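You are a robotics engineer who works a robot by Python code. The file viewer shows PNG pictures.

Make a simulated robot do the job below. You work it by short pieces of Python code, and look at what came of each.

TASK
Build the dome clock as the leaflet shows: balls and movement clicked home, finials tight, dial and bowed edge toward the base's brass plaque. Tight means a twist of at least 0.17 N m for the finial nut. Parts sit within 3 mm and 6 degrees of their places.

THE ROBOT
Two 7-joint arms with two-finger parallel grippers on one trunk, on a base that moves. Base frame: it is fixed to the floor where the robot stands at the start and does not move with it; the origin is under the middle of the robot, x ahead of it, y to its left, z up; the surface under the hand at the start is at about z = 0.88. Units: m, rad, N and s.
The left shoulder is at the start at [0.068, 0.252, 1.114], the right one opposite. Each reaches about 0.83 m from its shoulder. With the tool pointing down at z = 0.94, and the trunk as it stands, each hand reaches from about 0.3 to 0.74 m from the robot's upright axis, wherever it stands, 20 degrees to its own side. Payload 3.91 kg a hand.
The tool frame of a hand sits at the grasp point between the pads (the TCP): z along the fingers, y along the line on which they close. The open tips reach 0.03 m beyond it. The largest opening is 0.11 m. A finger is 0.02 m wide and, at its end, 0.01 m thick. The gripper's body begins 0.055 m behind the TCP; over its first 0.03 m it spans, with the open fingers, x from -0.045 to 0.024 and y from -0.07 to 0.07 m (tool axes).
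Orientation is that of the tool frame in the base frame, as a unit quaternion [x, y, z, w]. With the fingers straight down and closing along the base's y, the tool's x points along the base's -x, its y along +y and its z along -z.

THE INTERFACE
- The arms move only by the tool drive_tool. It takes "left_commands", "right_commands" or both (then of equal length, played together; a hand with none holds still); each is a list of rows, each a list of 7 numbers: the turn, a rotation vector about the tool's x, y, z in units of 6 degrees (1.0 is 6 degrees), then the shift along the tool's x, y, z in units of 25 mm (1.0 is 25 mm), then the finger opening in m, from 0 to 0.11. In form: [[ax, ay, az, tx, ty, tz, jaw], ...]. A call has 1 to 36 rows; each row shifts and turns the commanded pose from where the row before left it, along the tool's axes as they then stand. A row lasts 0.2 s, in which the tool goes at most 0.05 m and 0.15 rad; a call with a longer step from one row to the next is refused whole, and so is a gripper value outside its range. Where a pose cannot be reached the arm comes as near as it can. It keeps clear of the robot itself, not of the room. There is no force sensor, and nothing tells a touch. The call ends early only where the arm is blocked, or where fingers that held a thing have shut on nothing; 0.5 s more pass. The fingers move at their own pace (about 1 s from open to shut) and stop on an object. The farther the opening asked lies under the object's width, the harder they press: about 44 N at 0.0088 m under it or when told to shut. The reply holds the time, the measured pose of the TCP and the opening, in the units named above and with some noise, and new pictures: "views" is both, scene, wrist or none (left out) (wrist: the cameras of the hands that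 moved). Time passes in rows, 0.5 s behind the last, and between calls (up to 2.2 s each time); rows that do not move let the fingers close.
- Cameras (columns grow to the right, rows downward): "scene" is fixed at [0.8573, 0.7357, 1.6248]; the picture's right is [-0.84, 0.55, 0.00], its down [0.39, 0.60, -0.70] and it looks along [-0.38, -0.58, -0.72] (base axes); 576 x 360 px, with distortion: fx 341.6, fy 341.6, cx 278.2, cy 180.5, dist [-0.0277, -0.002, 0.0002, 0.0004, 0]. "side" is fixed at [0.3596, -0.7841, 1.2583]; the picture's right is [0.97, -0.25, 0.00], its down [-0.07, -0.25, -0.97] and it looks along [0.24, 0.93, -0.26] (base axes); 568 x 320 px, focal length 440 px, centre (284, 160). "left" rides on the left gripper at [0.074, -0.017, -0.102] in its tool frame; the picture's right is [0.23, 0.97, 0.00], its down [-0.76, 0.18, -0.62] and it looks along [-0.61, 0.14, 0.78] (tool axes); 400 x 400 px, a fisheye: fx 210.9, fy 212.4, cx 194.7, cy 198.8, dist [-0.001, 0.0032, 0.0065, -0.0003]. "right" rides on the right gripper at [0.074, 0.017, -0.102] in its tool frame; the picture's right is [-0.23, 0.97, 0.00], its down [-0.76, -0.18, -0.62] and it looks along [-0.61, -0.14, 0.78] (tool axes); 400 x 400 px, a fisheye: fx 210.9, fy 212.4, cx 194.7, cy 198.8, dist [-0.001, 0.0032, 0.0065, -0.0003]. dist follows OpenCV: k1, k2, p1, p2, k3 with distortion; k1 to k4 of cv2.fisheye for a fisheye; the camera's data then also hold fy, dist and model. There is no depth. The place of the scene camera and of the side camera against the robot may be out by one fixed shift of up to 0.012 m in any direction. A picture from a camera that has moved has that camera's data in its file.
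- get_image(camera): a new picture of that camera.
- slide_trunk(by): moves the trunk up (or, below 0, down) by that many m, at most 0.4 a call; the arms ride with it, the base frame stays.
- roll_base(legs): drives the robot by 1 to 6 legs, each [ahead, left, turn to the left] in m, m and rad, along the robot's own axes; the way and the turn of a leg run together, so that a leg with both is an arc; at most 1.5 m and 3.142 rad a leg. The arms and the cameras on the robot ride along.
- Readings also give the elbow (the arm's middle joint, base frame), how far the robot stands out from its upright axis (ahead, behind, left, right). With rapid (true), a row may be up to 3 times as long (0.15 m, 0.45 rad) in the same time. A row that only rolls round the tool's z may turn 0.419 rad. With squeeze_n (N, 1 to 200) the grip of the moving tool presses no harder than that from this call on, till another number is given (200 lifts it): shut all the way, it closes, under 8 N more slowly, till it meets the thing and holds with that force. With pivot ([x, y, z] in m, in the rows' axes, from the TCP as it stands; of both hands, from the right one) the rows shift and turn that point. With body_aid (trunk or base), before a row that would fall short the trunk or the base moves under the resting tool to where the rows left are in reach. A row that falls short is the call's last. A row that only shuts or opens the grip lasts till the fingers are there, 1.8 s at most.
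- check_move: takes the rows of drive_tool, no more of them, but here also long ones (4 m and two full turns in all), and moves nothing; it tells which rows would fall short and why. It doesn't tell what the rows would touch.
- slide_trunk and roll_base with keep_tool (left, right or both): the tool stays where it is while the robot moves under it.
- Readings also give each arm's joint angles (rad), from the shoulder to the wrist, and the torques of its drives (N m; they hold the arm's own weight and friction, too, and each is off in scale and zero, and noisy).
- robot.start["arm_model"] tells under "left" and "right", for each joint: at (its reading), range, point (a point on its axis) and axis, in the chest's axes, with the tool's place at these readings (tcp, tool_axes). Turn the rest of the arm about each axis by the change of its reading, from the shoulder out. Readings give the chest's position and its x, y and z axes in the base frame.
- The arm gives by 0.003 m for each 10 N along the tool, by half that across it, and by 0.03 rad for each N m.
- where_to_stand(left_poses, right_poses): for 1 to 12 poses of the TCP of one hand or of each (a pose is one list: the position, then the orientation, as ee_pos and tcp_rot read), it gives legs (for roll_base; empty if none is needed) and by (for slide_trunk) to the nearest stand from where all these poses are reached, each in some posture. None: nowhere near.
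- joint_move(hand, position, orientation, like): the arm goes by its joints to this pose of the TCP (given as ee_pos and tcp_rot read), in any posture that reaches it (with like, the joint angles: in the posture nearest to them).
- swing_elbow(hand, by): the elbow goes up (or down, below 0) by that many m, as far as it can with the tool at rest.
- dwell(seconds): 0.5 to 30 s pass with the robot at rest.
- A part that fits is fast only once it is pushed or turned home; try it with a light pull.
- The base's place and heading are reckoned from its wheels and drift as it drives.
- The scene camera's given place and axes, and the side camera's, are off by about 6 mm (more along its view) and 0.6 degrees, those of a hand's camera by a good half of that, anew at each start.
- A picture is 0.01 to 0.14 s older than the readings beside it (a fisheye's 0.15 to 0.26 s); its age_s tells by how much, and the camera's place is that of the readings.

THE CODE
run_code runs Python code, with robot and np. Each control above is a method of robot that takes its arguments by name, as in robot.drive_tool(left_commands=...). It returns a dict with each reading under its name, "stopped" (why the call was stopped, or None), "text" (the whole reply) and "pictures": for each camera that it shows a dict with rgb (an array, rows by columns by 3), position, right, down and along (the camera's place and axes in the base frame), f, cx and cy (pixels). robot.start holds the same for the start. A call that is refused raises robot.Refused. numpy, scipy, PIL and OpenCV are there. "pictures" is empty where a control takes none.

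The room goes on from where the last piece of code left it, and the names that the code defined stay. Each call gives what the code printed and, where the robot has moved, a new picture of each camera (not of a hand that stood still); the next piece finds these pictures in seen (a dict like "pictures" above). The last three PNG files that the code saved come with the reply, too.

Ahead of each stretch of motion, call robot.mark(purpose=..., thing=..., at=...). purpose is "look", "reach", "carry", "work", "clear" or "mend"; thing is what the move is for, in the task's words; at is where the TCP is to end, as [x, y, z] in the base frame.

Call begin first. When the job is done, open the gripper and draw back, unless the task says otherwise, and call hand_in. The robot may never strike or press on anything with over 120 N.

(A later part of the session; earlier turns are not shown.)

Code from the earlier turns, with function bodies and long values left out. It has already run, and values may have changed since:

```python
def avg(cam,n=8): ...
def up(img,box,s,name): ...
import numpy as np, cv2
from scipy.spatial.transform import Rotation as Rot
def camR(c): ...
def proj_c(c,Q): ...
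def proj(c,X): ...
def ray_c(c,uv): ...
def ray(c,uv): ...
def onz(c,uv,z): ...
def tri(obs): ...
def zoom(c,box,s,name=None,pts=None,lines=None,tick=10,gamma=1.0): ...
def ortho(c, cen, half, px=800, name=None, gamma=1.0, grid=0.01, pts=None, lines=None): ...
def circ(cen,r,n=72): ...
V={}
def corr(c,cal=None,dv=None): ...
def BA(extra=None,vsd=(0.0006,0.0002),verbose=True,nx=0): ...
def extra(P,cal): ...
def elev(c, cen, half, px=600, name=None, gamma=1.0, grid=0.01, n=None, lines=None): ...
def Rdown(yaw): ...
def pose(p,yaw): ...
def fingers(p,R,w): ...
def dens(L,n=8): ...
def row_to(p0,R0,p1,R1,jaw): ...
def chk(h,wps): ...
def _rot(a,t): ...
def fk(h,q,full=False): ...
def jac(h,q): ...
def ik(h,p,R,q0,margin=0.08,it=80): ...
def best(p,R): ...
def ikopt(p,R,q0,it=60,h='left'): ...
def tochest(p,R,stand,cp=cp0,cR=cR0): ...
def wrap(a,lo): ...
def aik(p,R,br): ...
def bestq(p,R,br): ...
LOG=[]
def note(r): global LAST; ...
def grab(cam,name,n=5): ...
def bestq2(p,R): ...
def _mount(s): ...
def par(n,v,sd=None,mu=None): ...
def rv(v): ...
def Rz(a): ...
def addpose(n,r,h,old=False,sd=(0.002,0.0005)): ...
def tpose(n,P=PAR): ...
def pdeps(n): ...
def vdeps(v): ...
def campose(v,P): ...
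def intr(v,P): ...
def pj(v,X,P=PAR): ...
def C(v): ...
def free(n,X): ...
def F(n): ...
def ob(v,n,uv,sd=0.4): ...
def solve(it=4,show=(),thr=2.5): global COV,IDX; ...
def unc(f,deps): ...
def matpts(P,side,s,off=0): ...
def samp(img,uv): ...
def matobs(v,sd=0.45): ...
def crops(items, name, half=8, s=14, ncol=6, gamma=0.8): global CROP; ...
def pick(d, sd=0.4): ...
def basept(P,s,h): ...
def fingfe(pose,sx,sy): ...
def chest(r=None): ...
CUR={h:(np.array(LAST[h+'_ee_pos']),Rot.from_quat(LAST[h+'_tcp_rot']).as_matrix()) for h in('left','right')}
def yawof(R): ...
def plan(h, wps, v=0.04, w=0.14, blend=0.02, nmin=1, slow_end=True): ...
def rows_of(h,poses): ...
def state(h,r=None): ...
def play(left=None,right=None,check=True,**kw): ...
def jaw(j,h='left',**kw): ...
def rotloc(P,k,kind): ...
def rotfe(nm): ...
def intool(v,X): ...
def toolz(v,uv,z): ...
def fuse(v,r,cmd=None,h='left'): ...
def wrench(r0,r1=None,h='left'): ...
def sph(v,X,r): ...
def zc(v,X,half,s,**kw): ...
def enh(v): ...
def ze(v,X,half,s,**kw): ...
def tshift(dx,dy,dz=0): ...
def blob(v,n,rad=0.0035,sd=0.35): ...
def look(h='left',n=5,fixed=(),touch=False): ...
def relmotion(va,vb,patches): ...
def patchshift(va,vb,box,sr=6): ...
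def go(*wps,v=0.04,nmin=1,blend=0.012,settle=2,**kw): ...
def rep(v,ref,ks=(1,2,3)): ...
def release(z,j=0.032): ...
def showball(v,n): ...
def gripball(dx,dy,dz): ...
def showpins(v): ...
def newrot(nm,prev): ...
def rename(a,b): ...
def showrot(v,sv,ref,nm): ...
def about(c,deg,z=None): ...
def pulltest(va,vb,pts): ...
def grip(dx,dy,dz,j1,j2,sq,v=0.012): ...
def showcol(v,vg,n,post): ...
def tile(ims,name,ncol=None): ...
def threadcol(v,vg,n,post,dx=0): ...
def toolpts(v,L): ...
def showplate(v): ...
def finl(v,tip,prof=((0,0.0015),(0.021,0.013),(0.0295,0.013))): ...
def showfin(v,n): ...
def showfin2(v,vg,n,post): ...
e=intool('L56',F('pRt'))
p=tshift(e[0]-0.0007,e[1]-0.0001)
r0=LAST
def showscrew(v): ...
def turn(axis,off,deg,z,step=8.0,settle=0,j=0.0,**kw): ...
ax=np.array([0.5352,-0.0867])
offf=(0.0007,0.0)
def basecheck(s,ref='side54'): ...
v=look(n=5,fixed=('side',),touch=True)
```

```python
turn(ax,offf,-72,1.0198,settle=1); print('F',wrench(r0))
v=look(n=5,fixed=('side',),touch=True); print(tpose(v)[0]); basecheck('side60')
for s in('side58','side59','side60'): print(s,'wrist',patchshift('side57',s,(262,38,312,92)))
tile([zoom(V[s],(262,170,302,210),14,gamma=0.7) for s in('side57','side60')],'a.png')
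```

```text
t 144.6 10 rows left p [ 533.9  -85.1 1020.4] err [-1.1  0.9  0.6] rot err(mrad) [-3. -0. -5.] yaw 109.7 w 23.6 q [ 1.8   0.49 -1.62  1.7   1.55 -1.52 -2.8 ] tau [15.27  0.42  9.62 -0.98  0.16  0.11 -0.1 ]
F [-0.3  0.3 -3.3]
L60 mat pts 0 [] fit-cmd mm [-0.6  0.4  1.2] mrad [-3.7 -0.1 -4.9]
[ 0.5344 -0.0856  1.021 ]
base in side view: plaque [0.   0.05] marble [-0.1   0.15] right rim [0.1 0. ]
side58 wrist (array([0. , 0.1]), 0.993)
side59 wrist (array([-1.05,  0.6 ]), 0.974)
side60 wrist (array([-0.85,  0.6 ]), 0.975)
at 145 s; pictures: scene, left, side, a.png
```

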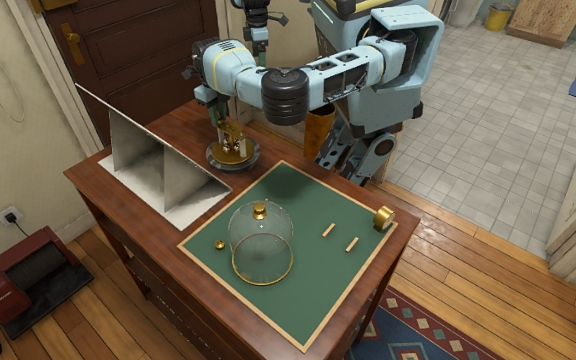

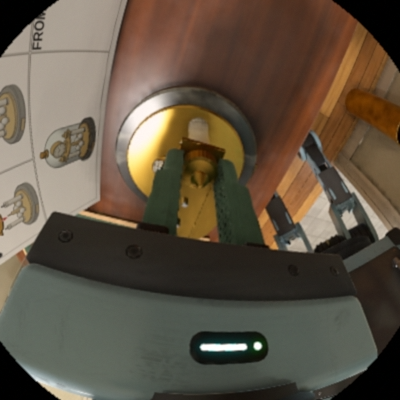

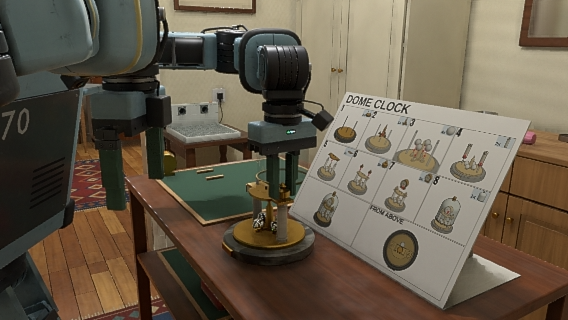

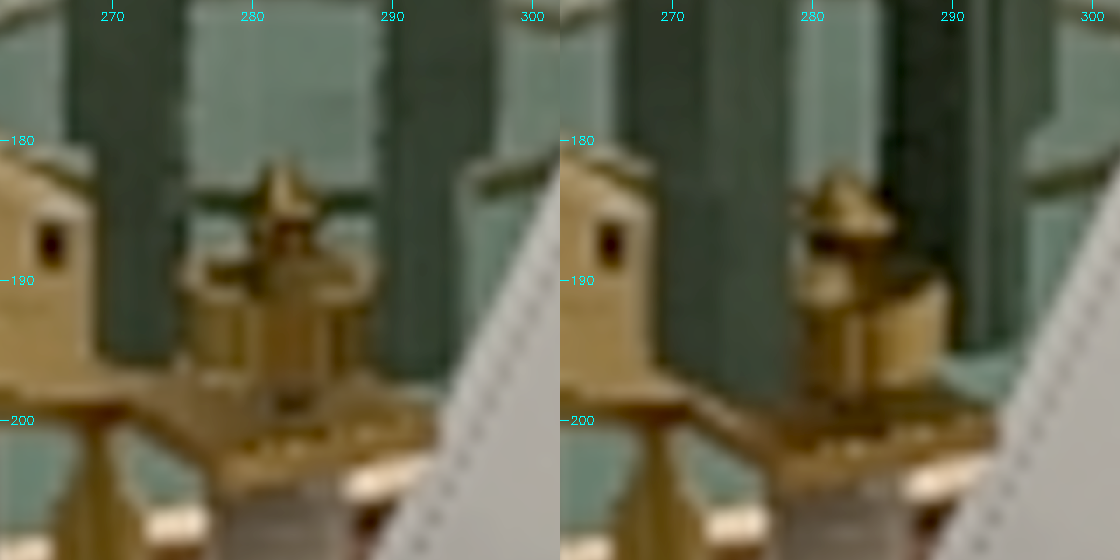

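```python
def rewind(axis,deg,z,sq=25):
    p0,R0=CUR['left']; p=np.array([axis[0],axis[1],z]); n=int(np.ceil(deg/23.5))
    jaw(0.034)
    P=[(p,Rz(np.radians(6))@R0,0.034)]+[(p,Rz(np.radians(6+(deg-12)*k/n))@R0,0.034) for k in range(1,n+1)]
    R=Rz(np.radians(deg))@R0
    return play(left=P+[(p,R,0.031),(p,R,0.0)],squeeze_n=sq)
ax=np.array([0.5352,-0.0865])
rewind(ax,322,1.021); r1=LAST
turn(ax,(0,0),-200,1.0198); print('F',wrench(r0))
v=look(n=5,fixed=('side',),touch=True); print(tpose(v)[0]); basecheck('side61')
```

```text
t 145.2 1 rows left p [ 534.5  -85.3 1021.2] err [-0.5  0.7  1.4] rot err(mrad) [-3. -0.  6.] yaw 110.4 w 33.7 q [ 1.79  0.49 -1.62  1.7   1.55 -1.51 -2.8 ] tau [16.18  0.73 10.43 -0.79 -0.01  0.2   0.  ]
t 149.3 17 rows left p [ 536.7  -86.3 1022. ] err [1.5 0.2 1. ] rot err(mrad) [ 3. -0.  3.] yaw 72.2 w 24.1 q [ 1.76  0.48 -1.58  1.69  1.53 -1.55  2.82] tau [17.13 -0.08 10.55 -0.67  0.28  0.17 -0.03]
t 154.9 25 rows left p [ 534.8  -88.  1021. ] err [-0.4 -1.5  1.2] rot err(mrad) [0. 0. 1.] yaw -127.9 w 23.9 q [ 1.78  0.48 -1.6   1.69  1.54 -1.53 -0.67] tau [17.93  0.8  10.78 -1.55 -0.2  -0.95 -0.09]
F [1.3 5.6 3.1]
L61 mat pts 6 [] fit-cmd mm [-0.7 -0.9  1.3] mrad [-1.5  0.4  0.7]
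[ 0.5345 -0.0874  1.0211]
base in side view: plaque [0.   0.05] marble [-0.1   0.15] right rim [0.05 0.  ]
at 155 s; pictures: scene, left, side
```

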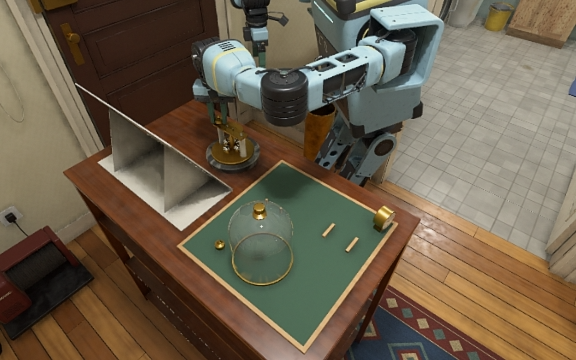

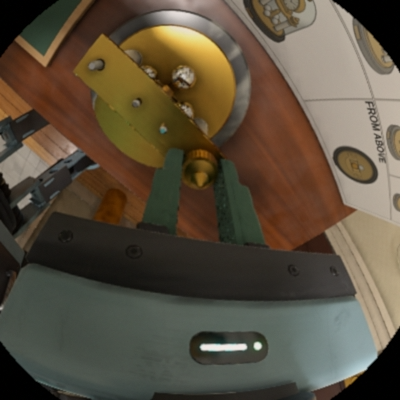

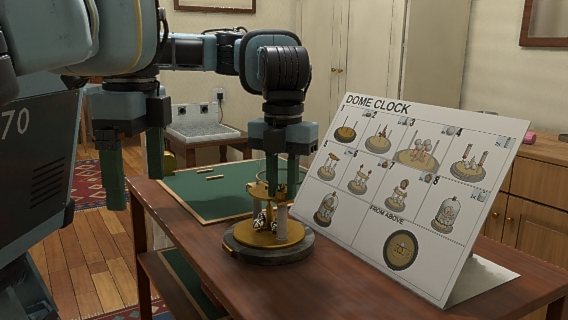

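```python
import io,contextlib
def creep(axis,off,total,z,chunk=24,lim=-0.2,**kw):
    done=0; z0=CUR['left'][0][2]
    while done<total-0.1:
        d=min(chunk,total-done); done+=d
        with contextlib.redirect_stdout(io.StringIO()): r=turn(axis,off,-d,z0+(z-z0)*done/total,**kw)
        R=Rot.from_quat(r['left_tcp_rot']).as_matrix(); tq=r['left_joint torques'][6]
        print('%3d deg tau7 %.2f lag mrad %.0f z %.1f w %.1f F %s q7 %.2f'%(done,tq,Rot.from_matrix(R@CUR['left'][1].T).as_rotvec()[2]*1e3,r['left_ee_pos'][2]*1e3,r['left_gripper_width']*1e3,wrench(r0),r['left_joint angles'][6]),r['stopped'] or '')
        if tq<lim or r['stopped']: return True
    return False
hit=creep(ax,(0.0006,0),122,1.0188,squeeze_n=16)
v=look(n=5,fixed=('side',),touch=True); print(tpose(v)[0]); basecheck('side62')
tile([zoom(V[s],(262,170,302,210),14,gamma=0.7) for s in('side60','side62')],'a.png')
```

```text
24 deg tau7 -0.08 lag mrad 0 z 1021.0 w 24.0 F [2.  4.1 0.7] q7 -1.09 
 48 deg tau7 -0.08 lag mrad -4 z 1020.1 w 24.0 F [1.8 4.7 0.4] q7 -1.52 
 72 deg tau7 -0.09 lag mrad -1 z 1020.0 w 24.0 F [ 1.1  2.  -0.1] q7 -1.93 
 96 deg tau7 -0.10 lag mrad 4 z 1021.1 w 24.0 F [-0.1  0.  -3.1] q7 -2.35 
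120 deg tau7 -0.07 lag mrad 3 z 1021.0 w 24.0 F [ 0.4  0.8 -2.7] q7 -2.77 
122 deg tau7 -0.06 lag mrad 2 z 1021.0 w 24.0 F [-0.   0.6 -3.1] q7 -2.80 
L62 mat pts 6 [] fit-cmd mm [-0.6  1.1  2.8] mrad [1.9 0.8 2.8]
[ 0.5344 -0.0849  1.0216]
base in side view: plaque [-0.05  0.  ] marble [-0.1  0.1] right rim [0.05 0.  ]
at 160 s; pictures: scene, left, side, a.png
```

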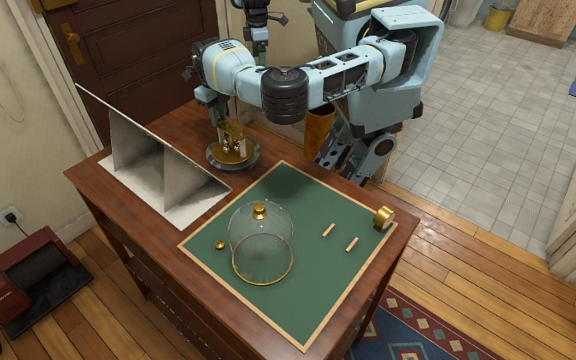

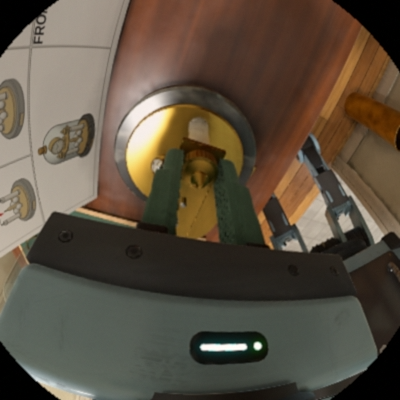

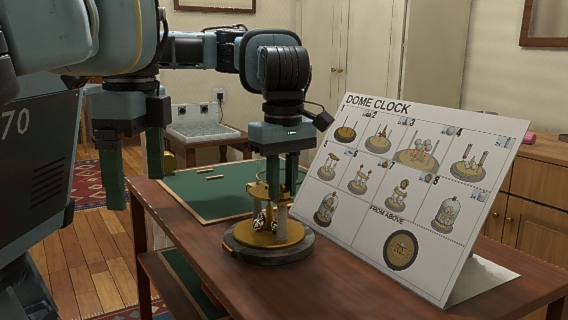

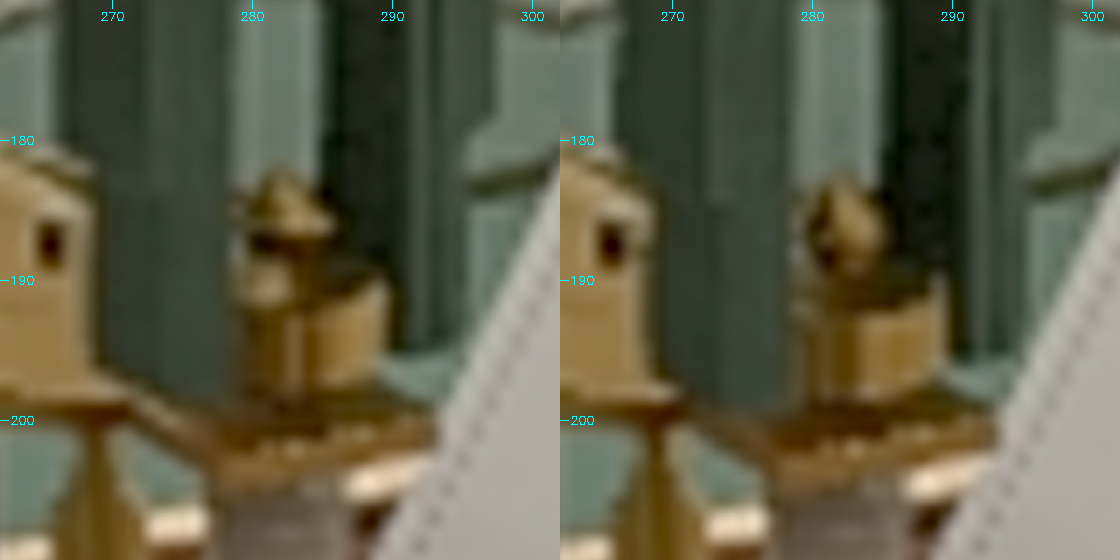

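```python
for z in(0.9876,0.9876+0.0279): print(z,pj('side62',[0.5353,-0.0864,z]),pj('side62',np.array([0.5353,-0.0864,z])-0.013*np.array([0.24,0.97,0])))
print(toolz('L62',(199,186),0.004))
rewind(ax,322,1.0195,sq=16)
hit=creep(ax,(0.0006,0),312,1.0178,squeeze_n=16)
v=look(n=5,fixed=('side',),touch=True); print(tpose(v)[0]); basecheck('side63')
tile([zoom(V[v],(160,130,250,215),6,gamma=0.6)]+[zoom(V[s],(262,170,302,210),14,gamma=0.7) for s in('side63',)],'a.png')
```

```text
0.9876 [[281.9038 198.31  ]] [[281.9279 200.9427]]
1.0155 [[282.0662 183.0469]] [[282.0933 185.4482]]
[ 0.0007 -0.0001  0.004 ]
t 160.5 1 rows left p [ 535.3  -86.  1019.1] err [ 0.3 -0.1  0.3] rot err(mrad) [3. 0. 1.] yaw 110.0 w 34.3 q [ 1.8   0.48 -1.63  1.7   1.56 -1.51 -2.8 ] tau [16.99  0.34 10.59 -0.86  0.06  0.08  0.  ]
t 165.1 17 rows left p [ 535.5  -86.8 1021.7] err [ 0.3 -0.3  2.2] rot err(mrad) [4. 1. 6.] yaw 72.3 w 24.8 q [ 1.77  0.48 -1.59  1.69  1.53 -1.54  2.82] tau [16.71  0.5  10.66 -0.88  0.08  0.01 -0.03]
 24 deg tau7 -0.10 lag mrad -4 z 1021.6 w 24.4 F [-0.2  0.9  0.2] q7 2.40 
 48 deg tau7 -0.07 lag mrad 4 z 1021.6 w 24.4 F [0.9 3.  0.2] q7 1.98 
 72 deg tau7 -0.09 lag mrad -0 z 1021.5 w 24.4 F [0.6 3.9 0.6] q7 1.56 
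 96 deg tau7 -0.09 lag mrad -4 z 1019.7 w 24.4 F [1.2 3.4 0.2] q7 1.13 
120 deg tau7 -0.06 lag mrad -5 z 1019.6 w 24.4 F [ 0.4  1.1 -0.1] q7 0.72 
144 deg tau7 -0.08 lag mrad -3 z 1019.6 w 24.4 F [0.3 1.3 0.6] q7 0.30 
168 deg tau7 -0.09 lag mrad -0 z 1020.6 w 24.4 F [1.2 3.  0.8] q7 -0.12 
192 deg tau7 -0.07 lag mrad 2 z 1020.5 w 24.4 F [0.  0.8 0.2] q7 -0.53 
216 deg tau7 -0.08 lag mrad 0 z 1020.5 w 24.4 F [0.6 0.5 0.7] q7 -0.96 
240 deg tau7 0.01 lag mrad 5 z 1020.7 w 24.4 F [0.6 0.1 3.3] q7 -1.36 
264 deg tau7 0.02 lag mrad -1 z 1020.7 w 24.4 F [1.1 0.5 6.9] q7 -1.79 
288 deg tau7 -0.09 lag mrad -2 z 1020.8 w 24.5 F [-1.7  2.4  7.4] q7 -2.21 
312 deg tau7 -0.09 lag mrad 4 z 1020.8 w 24.5 F [1.  1.1 7.3] q7 -2.62 
L63 mat pts 7 [] fit-cmd mm [0.1 1.  4.5] mrad [3.2 0.2 5.8]
[ 0.535  -0.085   1.0223]
base in side view: plaque [-0.05  0.  ] marble [-0.1  0.1] right rim [0.1 0. ]
at 178 s; pictures: scene, left, side, a.png
```

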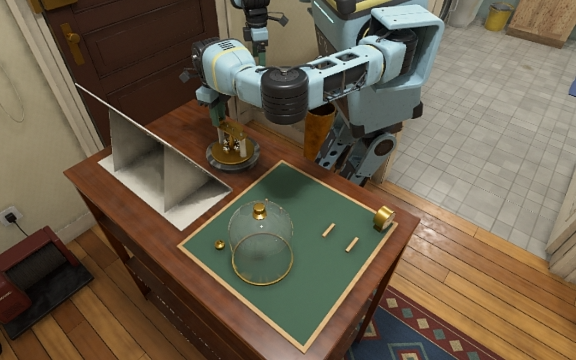

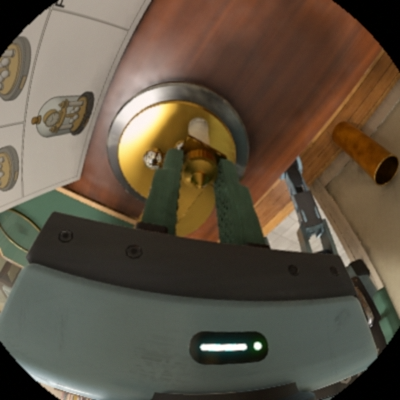

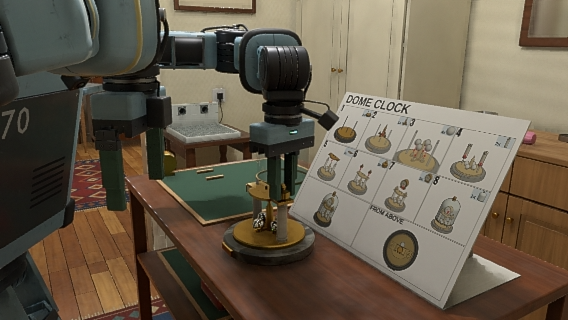

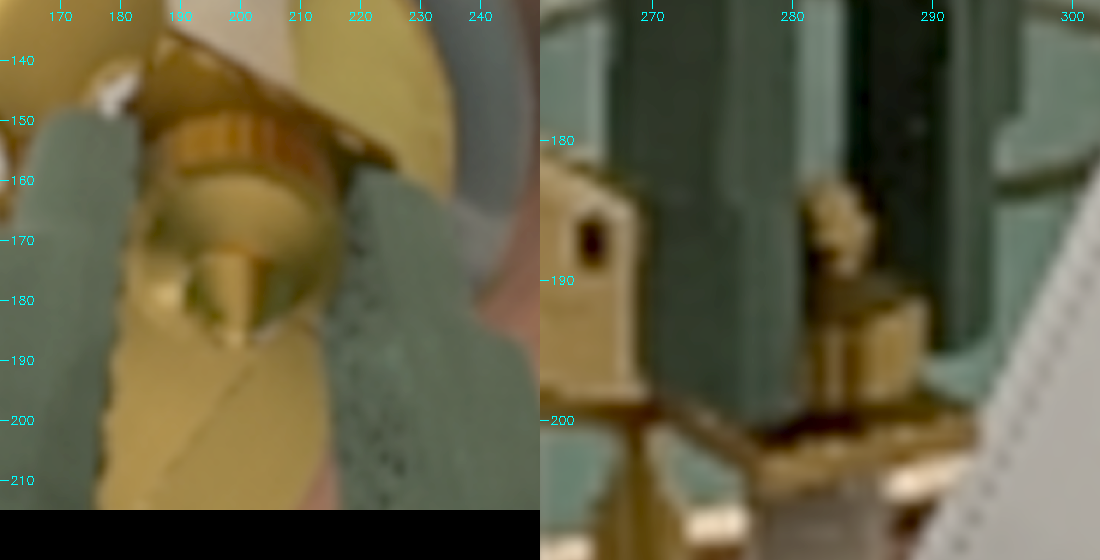

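```python
for r in LOG[-24:]: print(r['t'],np.round(r['left_joint angles'],3),np.round(r['left_joint torques'],2),r['left_ee_pos'],round(r['cmd']['left'][0][2],4),r['chest position'][2],r['left_gripper_width'])
tile([zoom(V[a],(180,144,220,166),11,gamma=0.7) for a in('L56','L57','L58','L59','L60','L61','L62','L63')],'a.png',4)
```

```text
145.2 [ 1.794  0.489 -1.618  1.7    1.548 -1.513 -2.796] [16.18  0.73 10.43 -0.79 -0.01  0.2   0.  ] [0.5345, -0.0853, 1.0212] 1.0198 1.2385 0.0337
149.3 [ 1.761  0.485 -1.581  1.693  1.527 -1.546  2.819] [17.13 -0.08 10.55 -0.67  0.28  0.17 -0.03] [0.5367, -0.0863, 1.022] 1.021 1.2395 0.0241
154.9 [ 1.777  0.483 -1.6    1.693  1.539 -1.529 -0.672] [17.93  0.8  10.78 -1.55 -0.2  -0.95 -0.09] [0.5348, -0.088, 1.021] 1.0198 1.2397 0.0239
155.9 [ 1.782  0.482 -1.609  1.691  1.543 -1.525 -1.091] [16.87  1.48 10.37 -1.53 -0.34 -0.66 -0.08] [0.5346, -0.0878, 1.021] 1.0196 1.2399 0.024
156.9 [ 1.791  0.483 -1.62   1.693  1.552 -1.515 -1.517] [16.7   1.61 10.12 -1.57 -0.3  -0.76 -0.08] [0.5351, -0.0854, 1.0201] 1.0194 1.24 0.024
157.8 [ 1.782  0.483 -1.609  1.691  1.545 -1.525 -1.932] [16.71  0.31 10.44 -1.41 -0.15 -0.25 -0.09] [0.5351, -0.085, 1.02] 1.0192 1.24 0.024
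158.7 [ 1.787  0.483 -1.618  1.691  1.55  -1.518 -2.347] [15.23  0.32  9.78 -1.03  0.13  0.16 -0.1 ] [0.5344, -0.086, 1.0211] 1.019 1.2401 0.024
159.6 [ 1.803  0.483 -1.63   1.695  1.557 -1.511 -2.765] [15.35 -0.13  9.79 -1.08 -0.01 -0.02 -0.07] [0.5347, -0.0858, 1.021] 1.0188 1.239 0.024
160.0 [ 1.801  0.483 -1.628  1.695  1.557 -1.511 -2.801] [15.22  0.3   9.67 -0.91  0.08  0.03 -0.06] [0.5347, -0.0857, 1.021] 1.0188 1.239 0.024
160.5 [ 1.799  0.483 -1.63   1.695  1.555 -1.511 -2.801] [16.99  0.34 10.59 -0.86  0.06  0.08  0.  ] [0.5353, -0.086, 1.0191] 1.0188 1.239 0.0343
165.1 [ 1.77   0.483 -1.592  1.689  1.534 -1.541  2.82 ] [16.71  0.5  10.66 -0.88  0.08  0.01 -0.03] [0.5355, -0.0868, 1.0217] 1.0195 1.2395 0.0248
166.1 [ 1.763  0.483 -1.581  1.689  1.527 -1.546  2.396] [16.52 -0.04 10.73 -1.08  0.13 -0.04 -0.1 ] [0.5357, -0.0869, 1.0216] 1.0194 1.2395 0.0244
167.0 [ 1.766  0.483 -1.59   1.689  1.531 -1.539  1.979] [16.62  1.28 10.35 -1.1  -0.12 -0.42 -0.07] [0.5358, -0.0871, 1.0216] 1.0192 1.2403 0.0244
167.9 [ 1.775  0.483 -1.604  1.688  1.538 -1.527  1.557] [16.75  0.82 10.25 -1.56 -0.04 -0.62 -0.09] [0.5359, -0.0873, 1.0215] 1.0191 1.2405 0.0244
169.0 [ 1.766  0.483 -1.593  1.688  1.532 -1.532  1.134] [16.82  1.3  10.24 -1.27 -0.18 -0.5  -0.09] [0.5361, -0.0865, 1.0197] 1.019 1.2405 0.0244
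170.0 [ 1.784  0.483 -1.607  1.689  1.545 -1.522  0.717] [16.51  0.13 10.61 -1.18  0.01 -0.07 -0.06] [0.536, -0.0868, 1.0196] 1.0188 1.2389 0.0244
170.9 [ 1.777  0.483 -1.599  1.689  1.538 -1.531  0.298] [16.63  0.18 10.85 -1.13  0.02 -0.12 -0.08] [0.5357, -0.0869, 1.0196] 1.0187 1.239 0.0244
171.8 [ 1.784  0.483 -1.609  1.689  1.546 -1.522 -0.117] [16.69  1.3  10.65 -1.34 -0.17 -0.43 -0.09] [0.5354, -0.0873, 1.0206] 1.0186 1.2391 0.0244
172.7 [ 1.792  0.482 -1.621  1.689  1.553 -1.513 -0.534] [16.74  0.7  10.72 -0.99  0.09  0.02 -0.07] [0.5352, -0.0873, 1.0205] 1.0185 1.2392 0.0244
173.6 [ 1.784  0.482 -1.611  1.689  1.548 -1.524 -0.956] [16.66  0.29 11.12 -1.03 -0.05  0.04 -0.08] [0.535, -0.0871, 1.0205] 1.0183 1.2392 0.0244
174.9 [ 1.792  0.482 -1.621  1.693  1.552 -1.515 -1.365] [18.12  0.64 12.   -1.03 -0.04  0.14  0.01] [0.5352, -0.087, 1.0207] 1.0182 1.2392 0.0244
176.3 [ 1.784  0.483 -1.609  1.693  1.546 -1.524 -1.789] [19.9   0.43 13.12 -1.29 -0.12  0.05  0.02] [0.5352, -0.0867, 1.0207] 1.0181 1.2392 0.0244
177.5 [ 1.782  0.483 -1.616  1.691  1.546 -1.52  -2.211] [18.82  0.65 12.98 -0.51  0.41 -0.31 -0.09] [0.5352, -0.0865, 1.0208] 1.0179 1.24 0.0245
178.4 [ 1.796  0.483 -1.627  1.693  1.555 -1.513 -2.623] [19.21  0.3  13.37 -1.46 -0.11 -0.09 -0.09] [0.5354, -0.0863, 1.0208] 1.0178 1.2395 0.0245
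at 178 s; pictures: a.png
```

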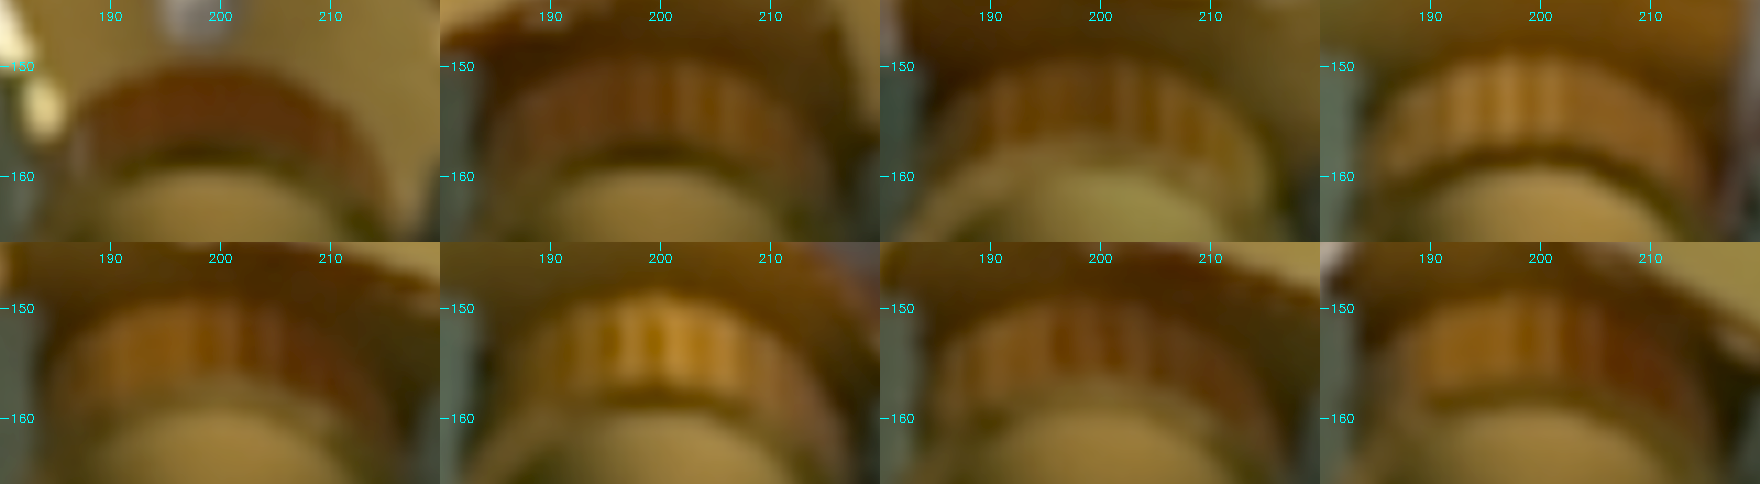

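```python
for r in LOG[-16:]:
    cp,cR=chest(r); print(r['t'],((cR@fk('left',r['left_joint angles'])[0]+cp)*1e3).round(1),end=' | ')
print()
rewind(ax,312,1.0183,sq=16); r0=LAST
v=look(n=5,fixed=('side',),touch=True); print(tpose(v)[0]); basecheck('side64')
print('finial',patchshift('side57','side64',(277,188,288,200)),'wrist',patchshift('side57','side64',(250,92,318,130)),'in hand',patchshift('L57',v,(188,150,212,186)))
L=[pj('side64',circ([0.5353,-0.0864,0.9876],0.013))]
tile([zoom(V[v],(160,130,250,215),6,gamma=0.6)]+[zoom(V[s],(267,176,297,206),18,gamma=0.6,lines=L) for s in('side57','side64',)],'a.png')
```

```text
160.0 [ 535.2  -86.6 1021.3] | 160.5 [ 535.3  -86.1 1019.5] | 165.1 [ 536.6  -85.9 1020.9] | 166.1 [ 537.   -86.6 1021.5] | 167.0 [ 534.2  -87.2 1021.3] | 167.9 [ 534.4  -87.3 1021.3] | 169.0 [ 534.2  -87.8 1020.9] | 170.0 [ 537.7  -87.5 1020.9] | 170.9 [ 537.9  -87.  1020.6] | 171.8 [ 537.4  -87.4 1020.7] | 172.7 [ 537.1  -87.4 1020.5] | 173.6 [ 536.8  -86.6 1020.2] | 174.9 [ 536.2  -87.2 1020.4] | 176.3 [ 536.6  -87.  1020.8] | 177.5 [ 535.8  -86.2 1020.5] | 178.4 [ 535.2  -86.4 1021. ] | 
t 179.8 1 rows left p [ 535.   -84.9 1020.5] err [0.1 1.1 2.7] rot err(mrad) [1. 2. 4.] yaw 120.3 w 34.6 q [ 1.79  0.49 -1.63  1.7   1.56 -1.52 -2.62] tau [16.47  0.38 10.37 -0.88  0.01  0.2  -0.01]
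t 184.5 17 rows left p [ 535.6  -86.2 1021.5] err [0.4 0.3 3.2] rot err(mrad) [-1.  2.  0.] yaw 72.0 w 24.3 q [ 1.76  0.49 -1.57  1.7   1.53 -1.55  2.82] tau [16.23  0.46 10.05 -0.4   0.67 -0.28 -0.05]
L64 mat pts 5 [] fit-cmd mm [0.1 0.1 3. ] mrad [-0.9  1.7  1.8]
[ 0.5353 -0.0864  1.0213]
base in side view: plaque [0. 0.] marble [-0.1  0.1] right rim [0.1 0. ]
finial (array([0.1, 1.3]), 0.518) wrist (array([0.2 , 0.85]), 0.97) in hand (array([ 0.05, -0.55]), 0.914)
at 184 s; pictures: scene, left, side, a.png
```

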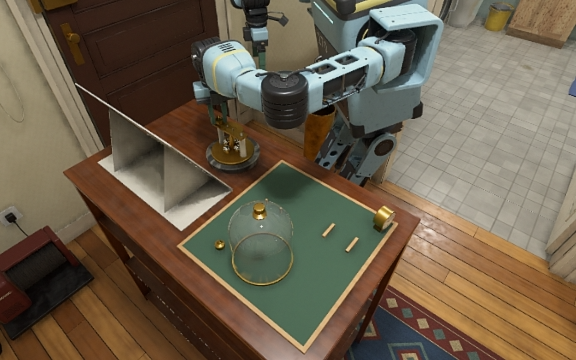

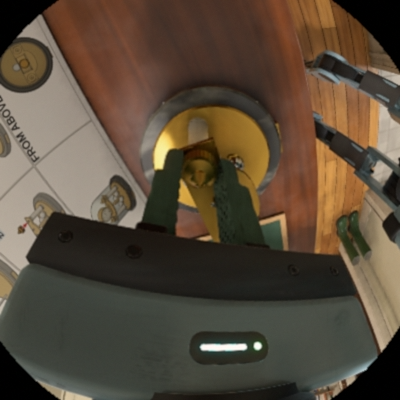

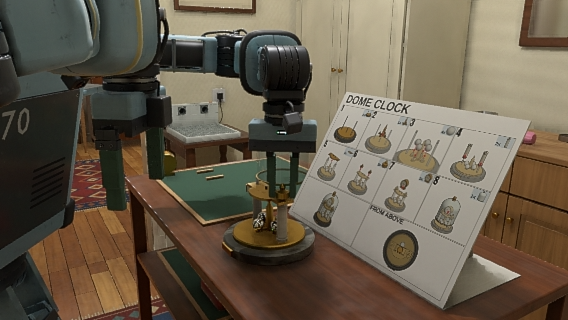

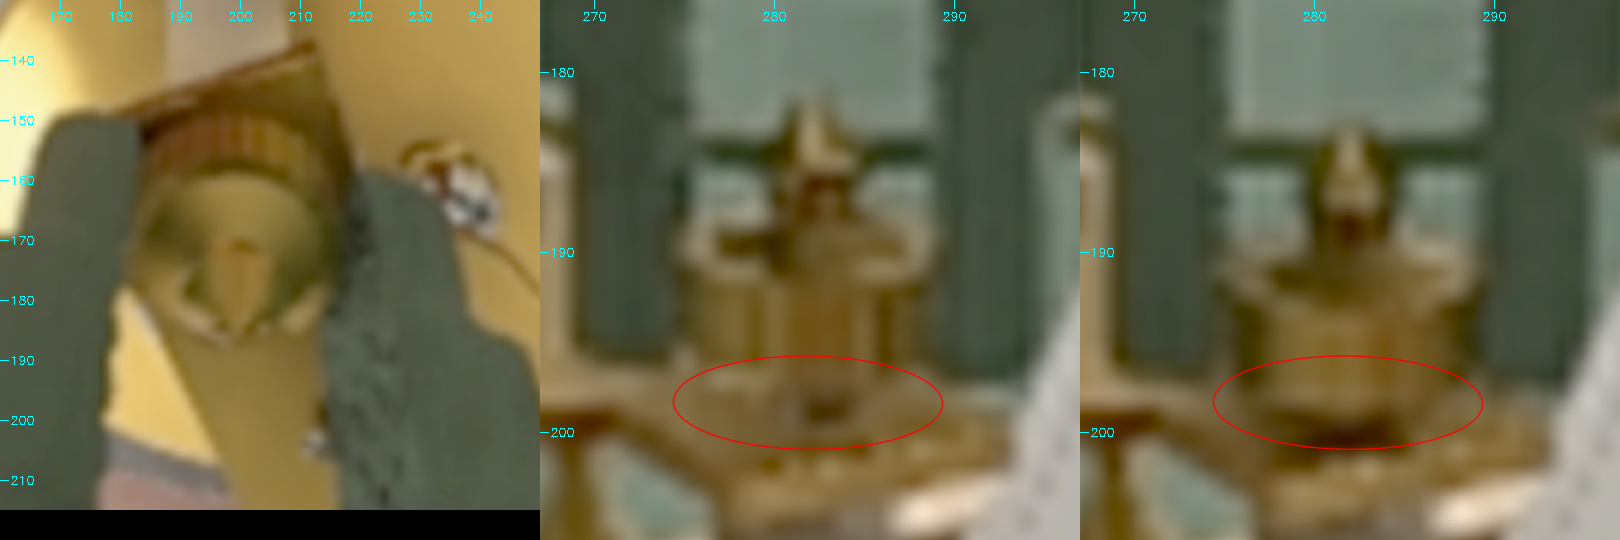

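```python
def resync(dp): CUR['left']=(CUR['left'][0]+np.array(dp),CUR['left'][1])
resync([0,0,0.0028])
hit=creep(ax,(0.0005,0),312,1.0203,lim=-0.17,squeeze_n=16)
v=look(n=5,fixed=('side',),touch=True); print(tpose(v)[0]); basecheck('side65')
tile([zoom(V[v],(160,130,250,215),6,gamma=0.6)]+[zoom(V[s],(267,176,297,206),18,gamma=0.6,lines=L) for s in('side63','side65',)],'a.png')
```

```text
24 deg tau7 -0.06 lag mrad 3 z 1021.5 w 24.3 F [1.5 2.9 0.3] q7 2.40 
 48 deg tau7 -0.09 lag mrad 0 z 1021.4 w 24.3 F [3.8 2.5 0.3] q7 1.98 
 72 deg tau7 -0.11 lag mrad -4 z 1021.3 w 24.3 F [0.7 1.4 0. ] q7 1.56 
 96 deg tau7 -0.07 lag mrad -0 z 1021.3 w 24.3 F [3.8 0.8 0.5] q7 1.14 
120 deg tau7 -0.07 lag mrad -1 z 1021.2 w 24.3 F [ 3.  -1.1  0.5] q7 0.72 
144 deg tau7 -0.07 lag mrad 4 z 1021.1 w 24.3 F [ 3.1 -1.7  0.2] q7 0.30 
168 deg tau7 -0.07 lag mrad -3 z 1021.0 w 24.3 F [ 3.1 -1.3  0.4] q7 -0.12 
192 deg tau7 -0.07 lag mrad 4 z 1021.0 w 24.3 F [ 0.9 -0.5  0.3] q7 -0.53 
216 deg tau7 -0.07 lag mrad 0 z 1021.1 w 24.3 F [0.3 1.6 0.4] q7 -0.95 
240 deg tau7 -0.08 lag mrad 5 z 1021.0 w 24.3 F [0.1 1.3 3. ] q7 -1.37 
264 deg tau7 -0.08 lag mrad 1 z 1021.0 w 24.3 F [0.  1.9 2.8] q7 -1.79 
288 deg tau7 -0.09 lag mrad 4 z 1020.9 w 24.2 F [-0.   0.8  3. ] q7 -2.20 
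312 deg tau7 -0.08 lag mrad -0 z 1020.9 w 24.2 F [-0.2  1.9  2.8] q7 -2.63 
L65 mat pts 6 [] fit-cmd mm [0.5 0.9 1.6] mrad [ 1.1 -3.5  0.3]
[ 0.5354 -0.0852  1.0219]
base in side view: plaque [-0.05  0.  ] marble [-0.1  0.1] right rim [0.05 0.  ]
at 197 s; pictures: scene, left, side, a.png
```

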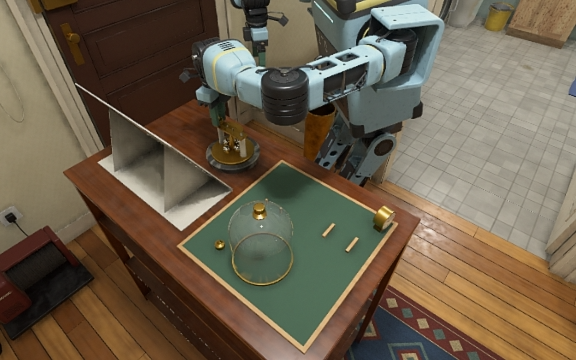

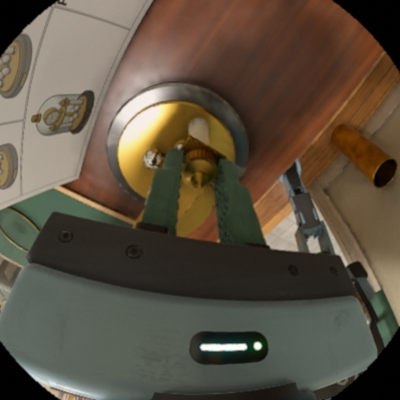

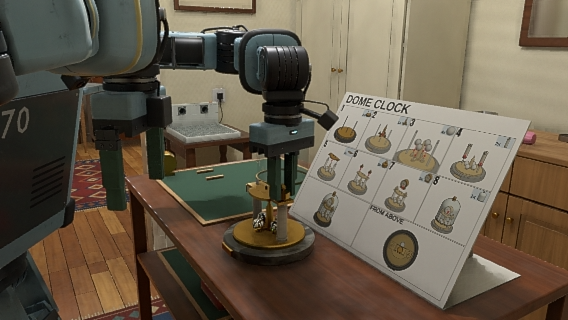

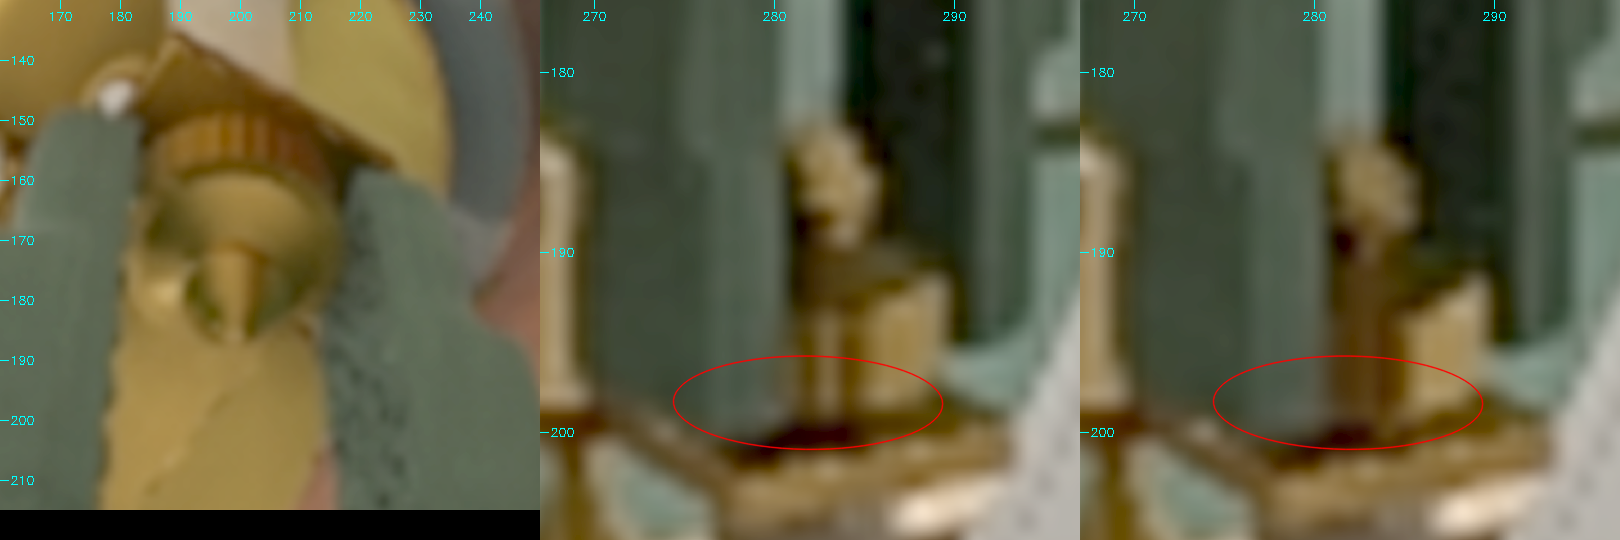

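```python
resync([0,0,0.0008])
rewind(ax,312,1.0200,sq=16); r0=LAST
hit=creep(ax,(0.0005,0),312,1.0193,lim=-0.17,squeeze_n=16)
v=look(n=5,fixed=('side',),touch=True); print(tpose(v)[0]); basecheck('side66')
tile([zoom(V[v],(160,130,250,215),6,gamma=0.6)]+[zoom(V[s],(267,176,297,206),18,gamma=0.6,lines=L) for s in('side66',)],'a.png')
```

```text
t 197.1 1 rows left p [ 533.8  -85.3 1021. ] err [-1.1  0.8 -0.1] rot err(mrad) [-2. -3. -4.] yaw 119.7 w 34.3 q [ 1.78  0.49 -1.62  1.7   1.55 -1.52 -2.63] tau [17.2   0.39 10.6  -1.19  0.14  0.    0.  ]
t 201.9 17 rows left p [ 535.9  -85.2 1020.1] err [0.7 1.3 0.1] rot err(mrad) [-2.  3.  6.] yaw 72.3 w 24.1 q [ 1.76  0.48 -1.58  1.69  1.52 -1.55  2.82] tau [16.19  0.46 10.4  -0.24  0.67 -0.34  0.03]
 24 deg tau7 -0.06 lag mrad 3 z 1020.0 w 24.1 F [ 3.7  1.4 -0.2] q7 2.40 
 48 deg tau7 -0.06 lag mrad 4 z 1019.9 w 24.0 F [ 2.9  0.3 -0.4] q7 1.98 
 72 deg tau7 0.01 lag mrad 4 z 1019.8 w 24.0 F [ 2.8 -1.6 -0.6] q7 1.56 
 96 deg tau7 0.03 lag mrad 4 z 1019.8 w 24.0 F [ 2.3 -1.7 -0.3] q7 1.14 
120 deg tau7 -0.08 lag mrad -1 z 1020.3 w 24.0 F [ 2.9 -1.8 -0.1] q7 0.72 
144 deg tau7 -0.07 lag mrad 4 z 1020.2 w 24.0 F [ 0.8  0.3 -0.5] q7 0.30 
168 deg tau7 -0.12 lag mrad 3 z 1020.2 w 24.0 F [ 0.3  0.  -0.7] q7 -0.11 
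192 deg tau7 -0.11 lag mrad -4 z 1020.1 w 23.1 F [-0.1 -3.  -2.3] q7 -0.54 
216 deg tau7 -0.25 lag mrad 10 z 1020.0 w 22.9 F [-0.1 -2.6 -0.7] q7 -0.94 
L66 mat pts 5 [] fit-cmd mm [-0.1 -0.3 -0.6] mrad [ 0.4 -5.1 10.6]
[ 0.5347 -0.0871  1.0189]
base in side view: plaque [-0.05  0.  ] marble [-0.25  0.1 ] right rim [0.05 0.  ]
at 211 s; pictures: scene, left, side, a.png
```

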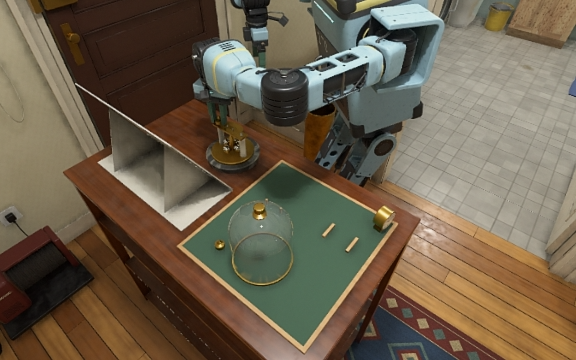

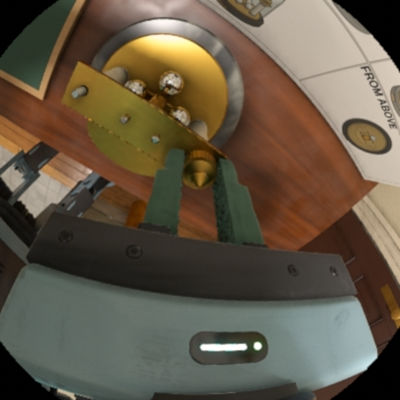

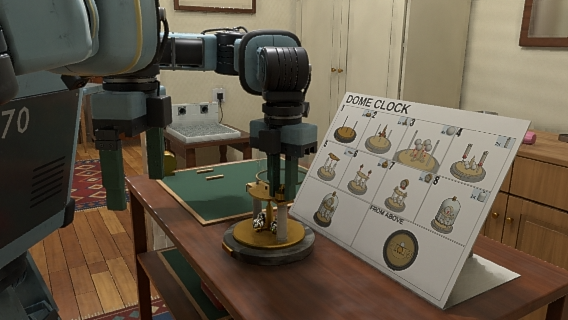

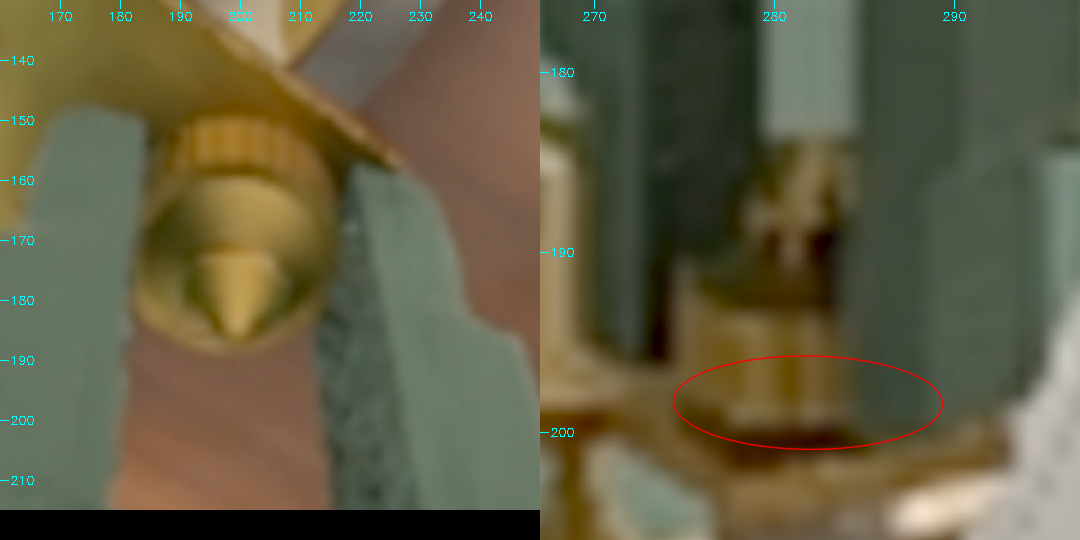

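```python
hit=creep(ax,(0.0005,0),24,CUR['left'][0][2],chunk=6,lim=-0.345,squeeze_n=28)
v=look(n=5,fixed=('side',),touch=True); basecheck('side67'); print('knurl',patchshift('L66',v,(190,150,210,157),sr=3))
tile([zoom(V[a],(180,144,220,166),11,gamma=0.7) for a in('L66','L67')],'a.png')
```

```text
6 deg tau7 -0.34 lag mrad 11 z 1020.0 w 22.8 F [ 2.  -1.2 -0.3] q7 -1.04 
 12 deg tau7 -0.41 lag mrad 14 z 1020.0 w 22.7 F [ 1.3  1.2 -0.6] q7 -1.14 
L67 mat pts 7 [] fit-cmd mm [-0.2 -0.2  0.3] mrad [-0.3 -6.3 15.4]
base in side view: plaque [-0.05  0.  ] marble [-0.3   0.15] right rim [0.05 0.  ]
knurl (array([-3.4, -0.9]), 0.819)
at 212 s; pictures: scene, left, side, a.png
```

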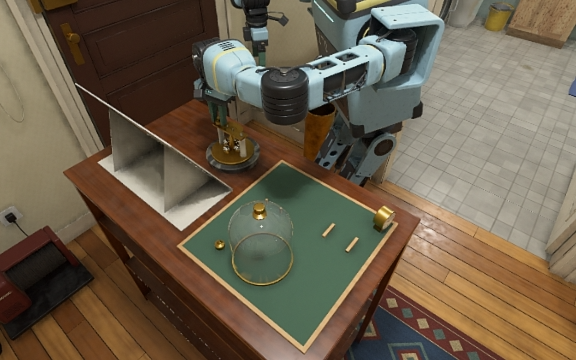

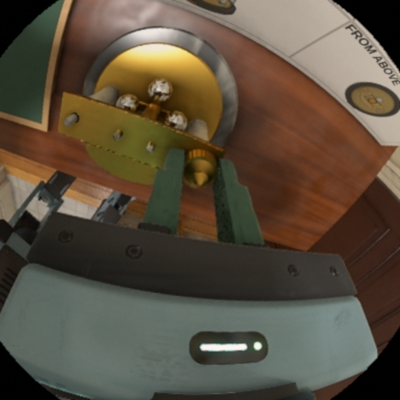

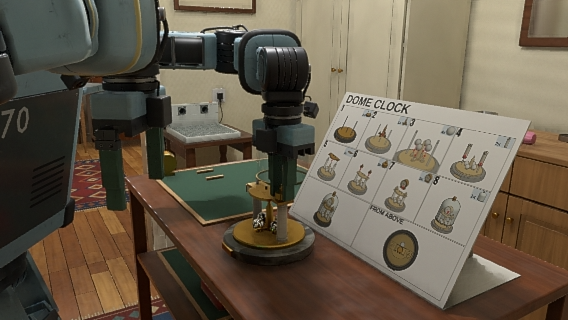

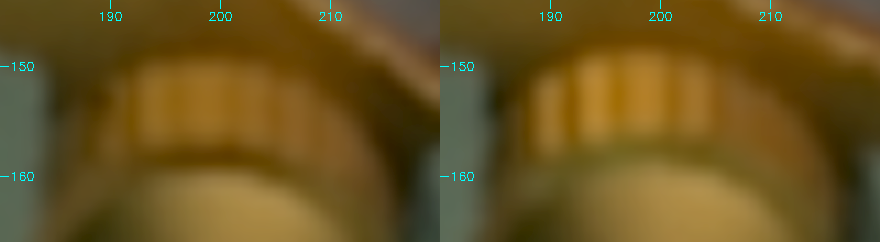

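```python
def toolplane(s,v,axis,half=0.15,px=600,off=0.0):
    p,R=tpose(v); g=(np.arange(px)-px/2)*(2*half/px); U,W=np.meshgrid(g,g-0.11)
    Q=np.zeros((U.size,3)); Q[:,axis]=U.ravel(); Q[:,1-axis]=off; Q[:,2]=W.ravel()
    uv=pj(s,Q@R.T+p).astype(np.float32).reshape(px,px,2); o=cv2.remap(V[s]['rgb'],uv[...,0],uv[...,1],cv2.INTER_CUBIC); o=(255*(o/255.)**0.6).astype(np.uint8); k=px/(2*half)
    for a in np.arange(-0.14,0.141,0.02):
        u=int(a*k+px/2); cv2.line(o,(u,px-8),(u,px),(0,255,255),1); cv2.putText(o,'%d'%round(a*1000),(u-12,px-12),0,0.35,(0,255,255),1)
        cv2.line(o,(0,u),(8,u),(0,255,255),1); cv2.putText(o,'%d'%round(a*1000-110),(10,u+4),0,0.35,(0,255,255),1)
    return o
tile([toolplane('side56','L56',1),toolplane('side58','L58',0),ortho(C('scene44'),[0.67,0.27,0.89],0.17,600,grid=0.02,gamma=0.8,lines=[circ(F('knob'),0.075)])],'a.png')
print(F('knob'))
for nm,a,b in(('top-left',(346.6,92),(139,127)),('bottom-left',(288.3,212.3),(232.2,190)),('top-right',(531,120.6),(76.5,83))):
    print(nm,tri([(C('side0'),np.array(a)),(C('scene0'),np.array(b))]))
zoom(V['scene44'],(60,70,250,240),5,'b.png',tick=20)
```

```text
[0.6438 0.339  1.0817]
top-left (array([0.7496, 0.0789, 1.1586]), array([15.6679, -4.3919, 16.3601,  1.7065]))
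bottom-left (array([0.5973, 0.0957, 0.8841]), array([ 0.1963,  0.0198,  0.2477, -0.0666]))
top-right (array([ 0.8588, -0.2657,  1.1448]), array([-0.1768,  0.1949, -0.3627, -0.2985]))
at 212 s; pictures: a.png, b.png
```

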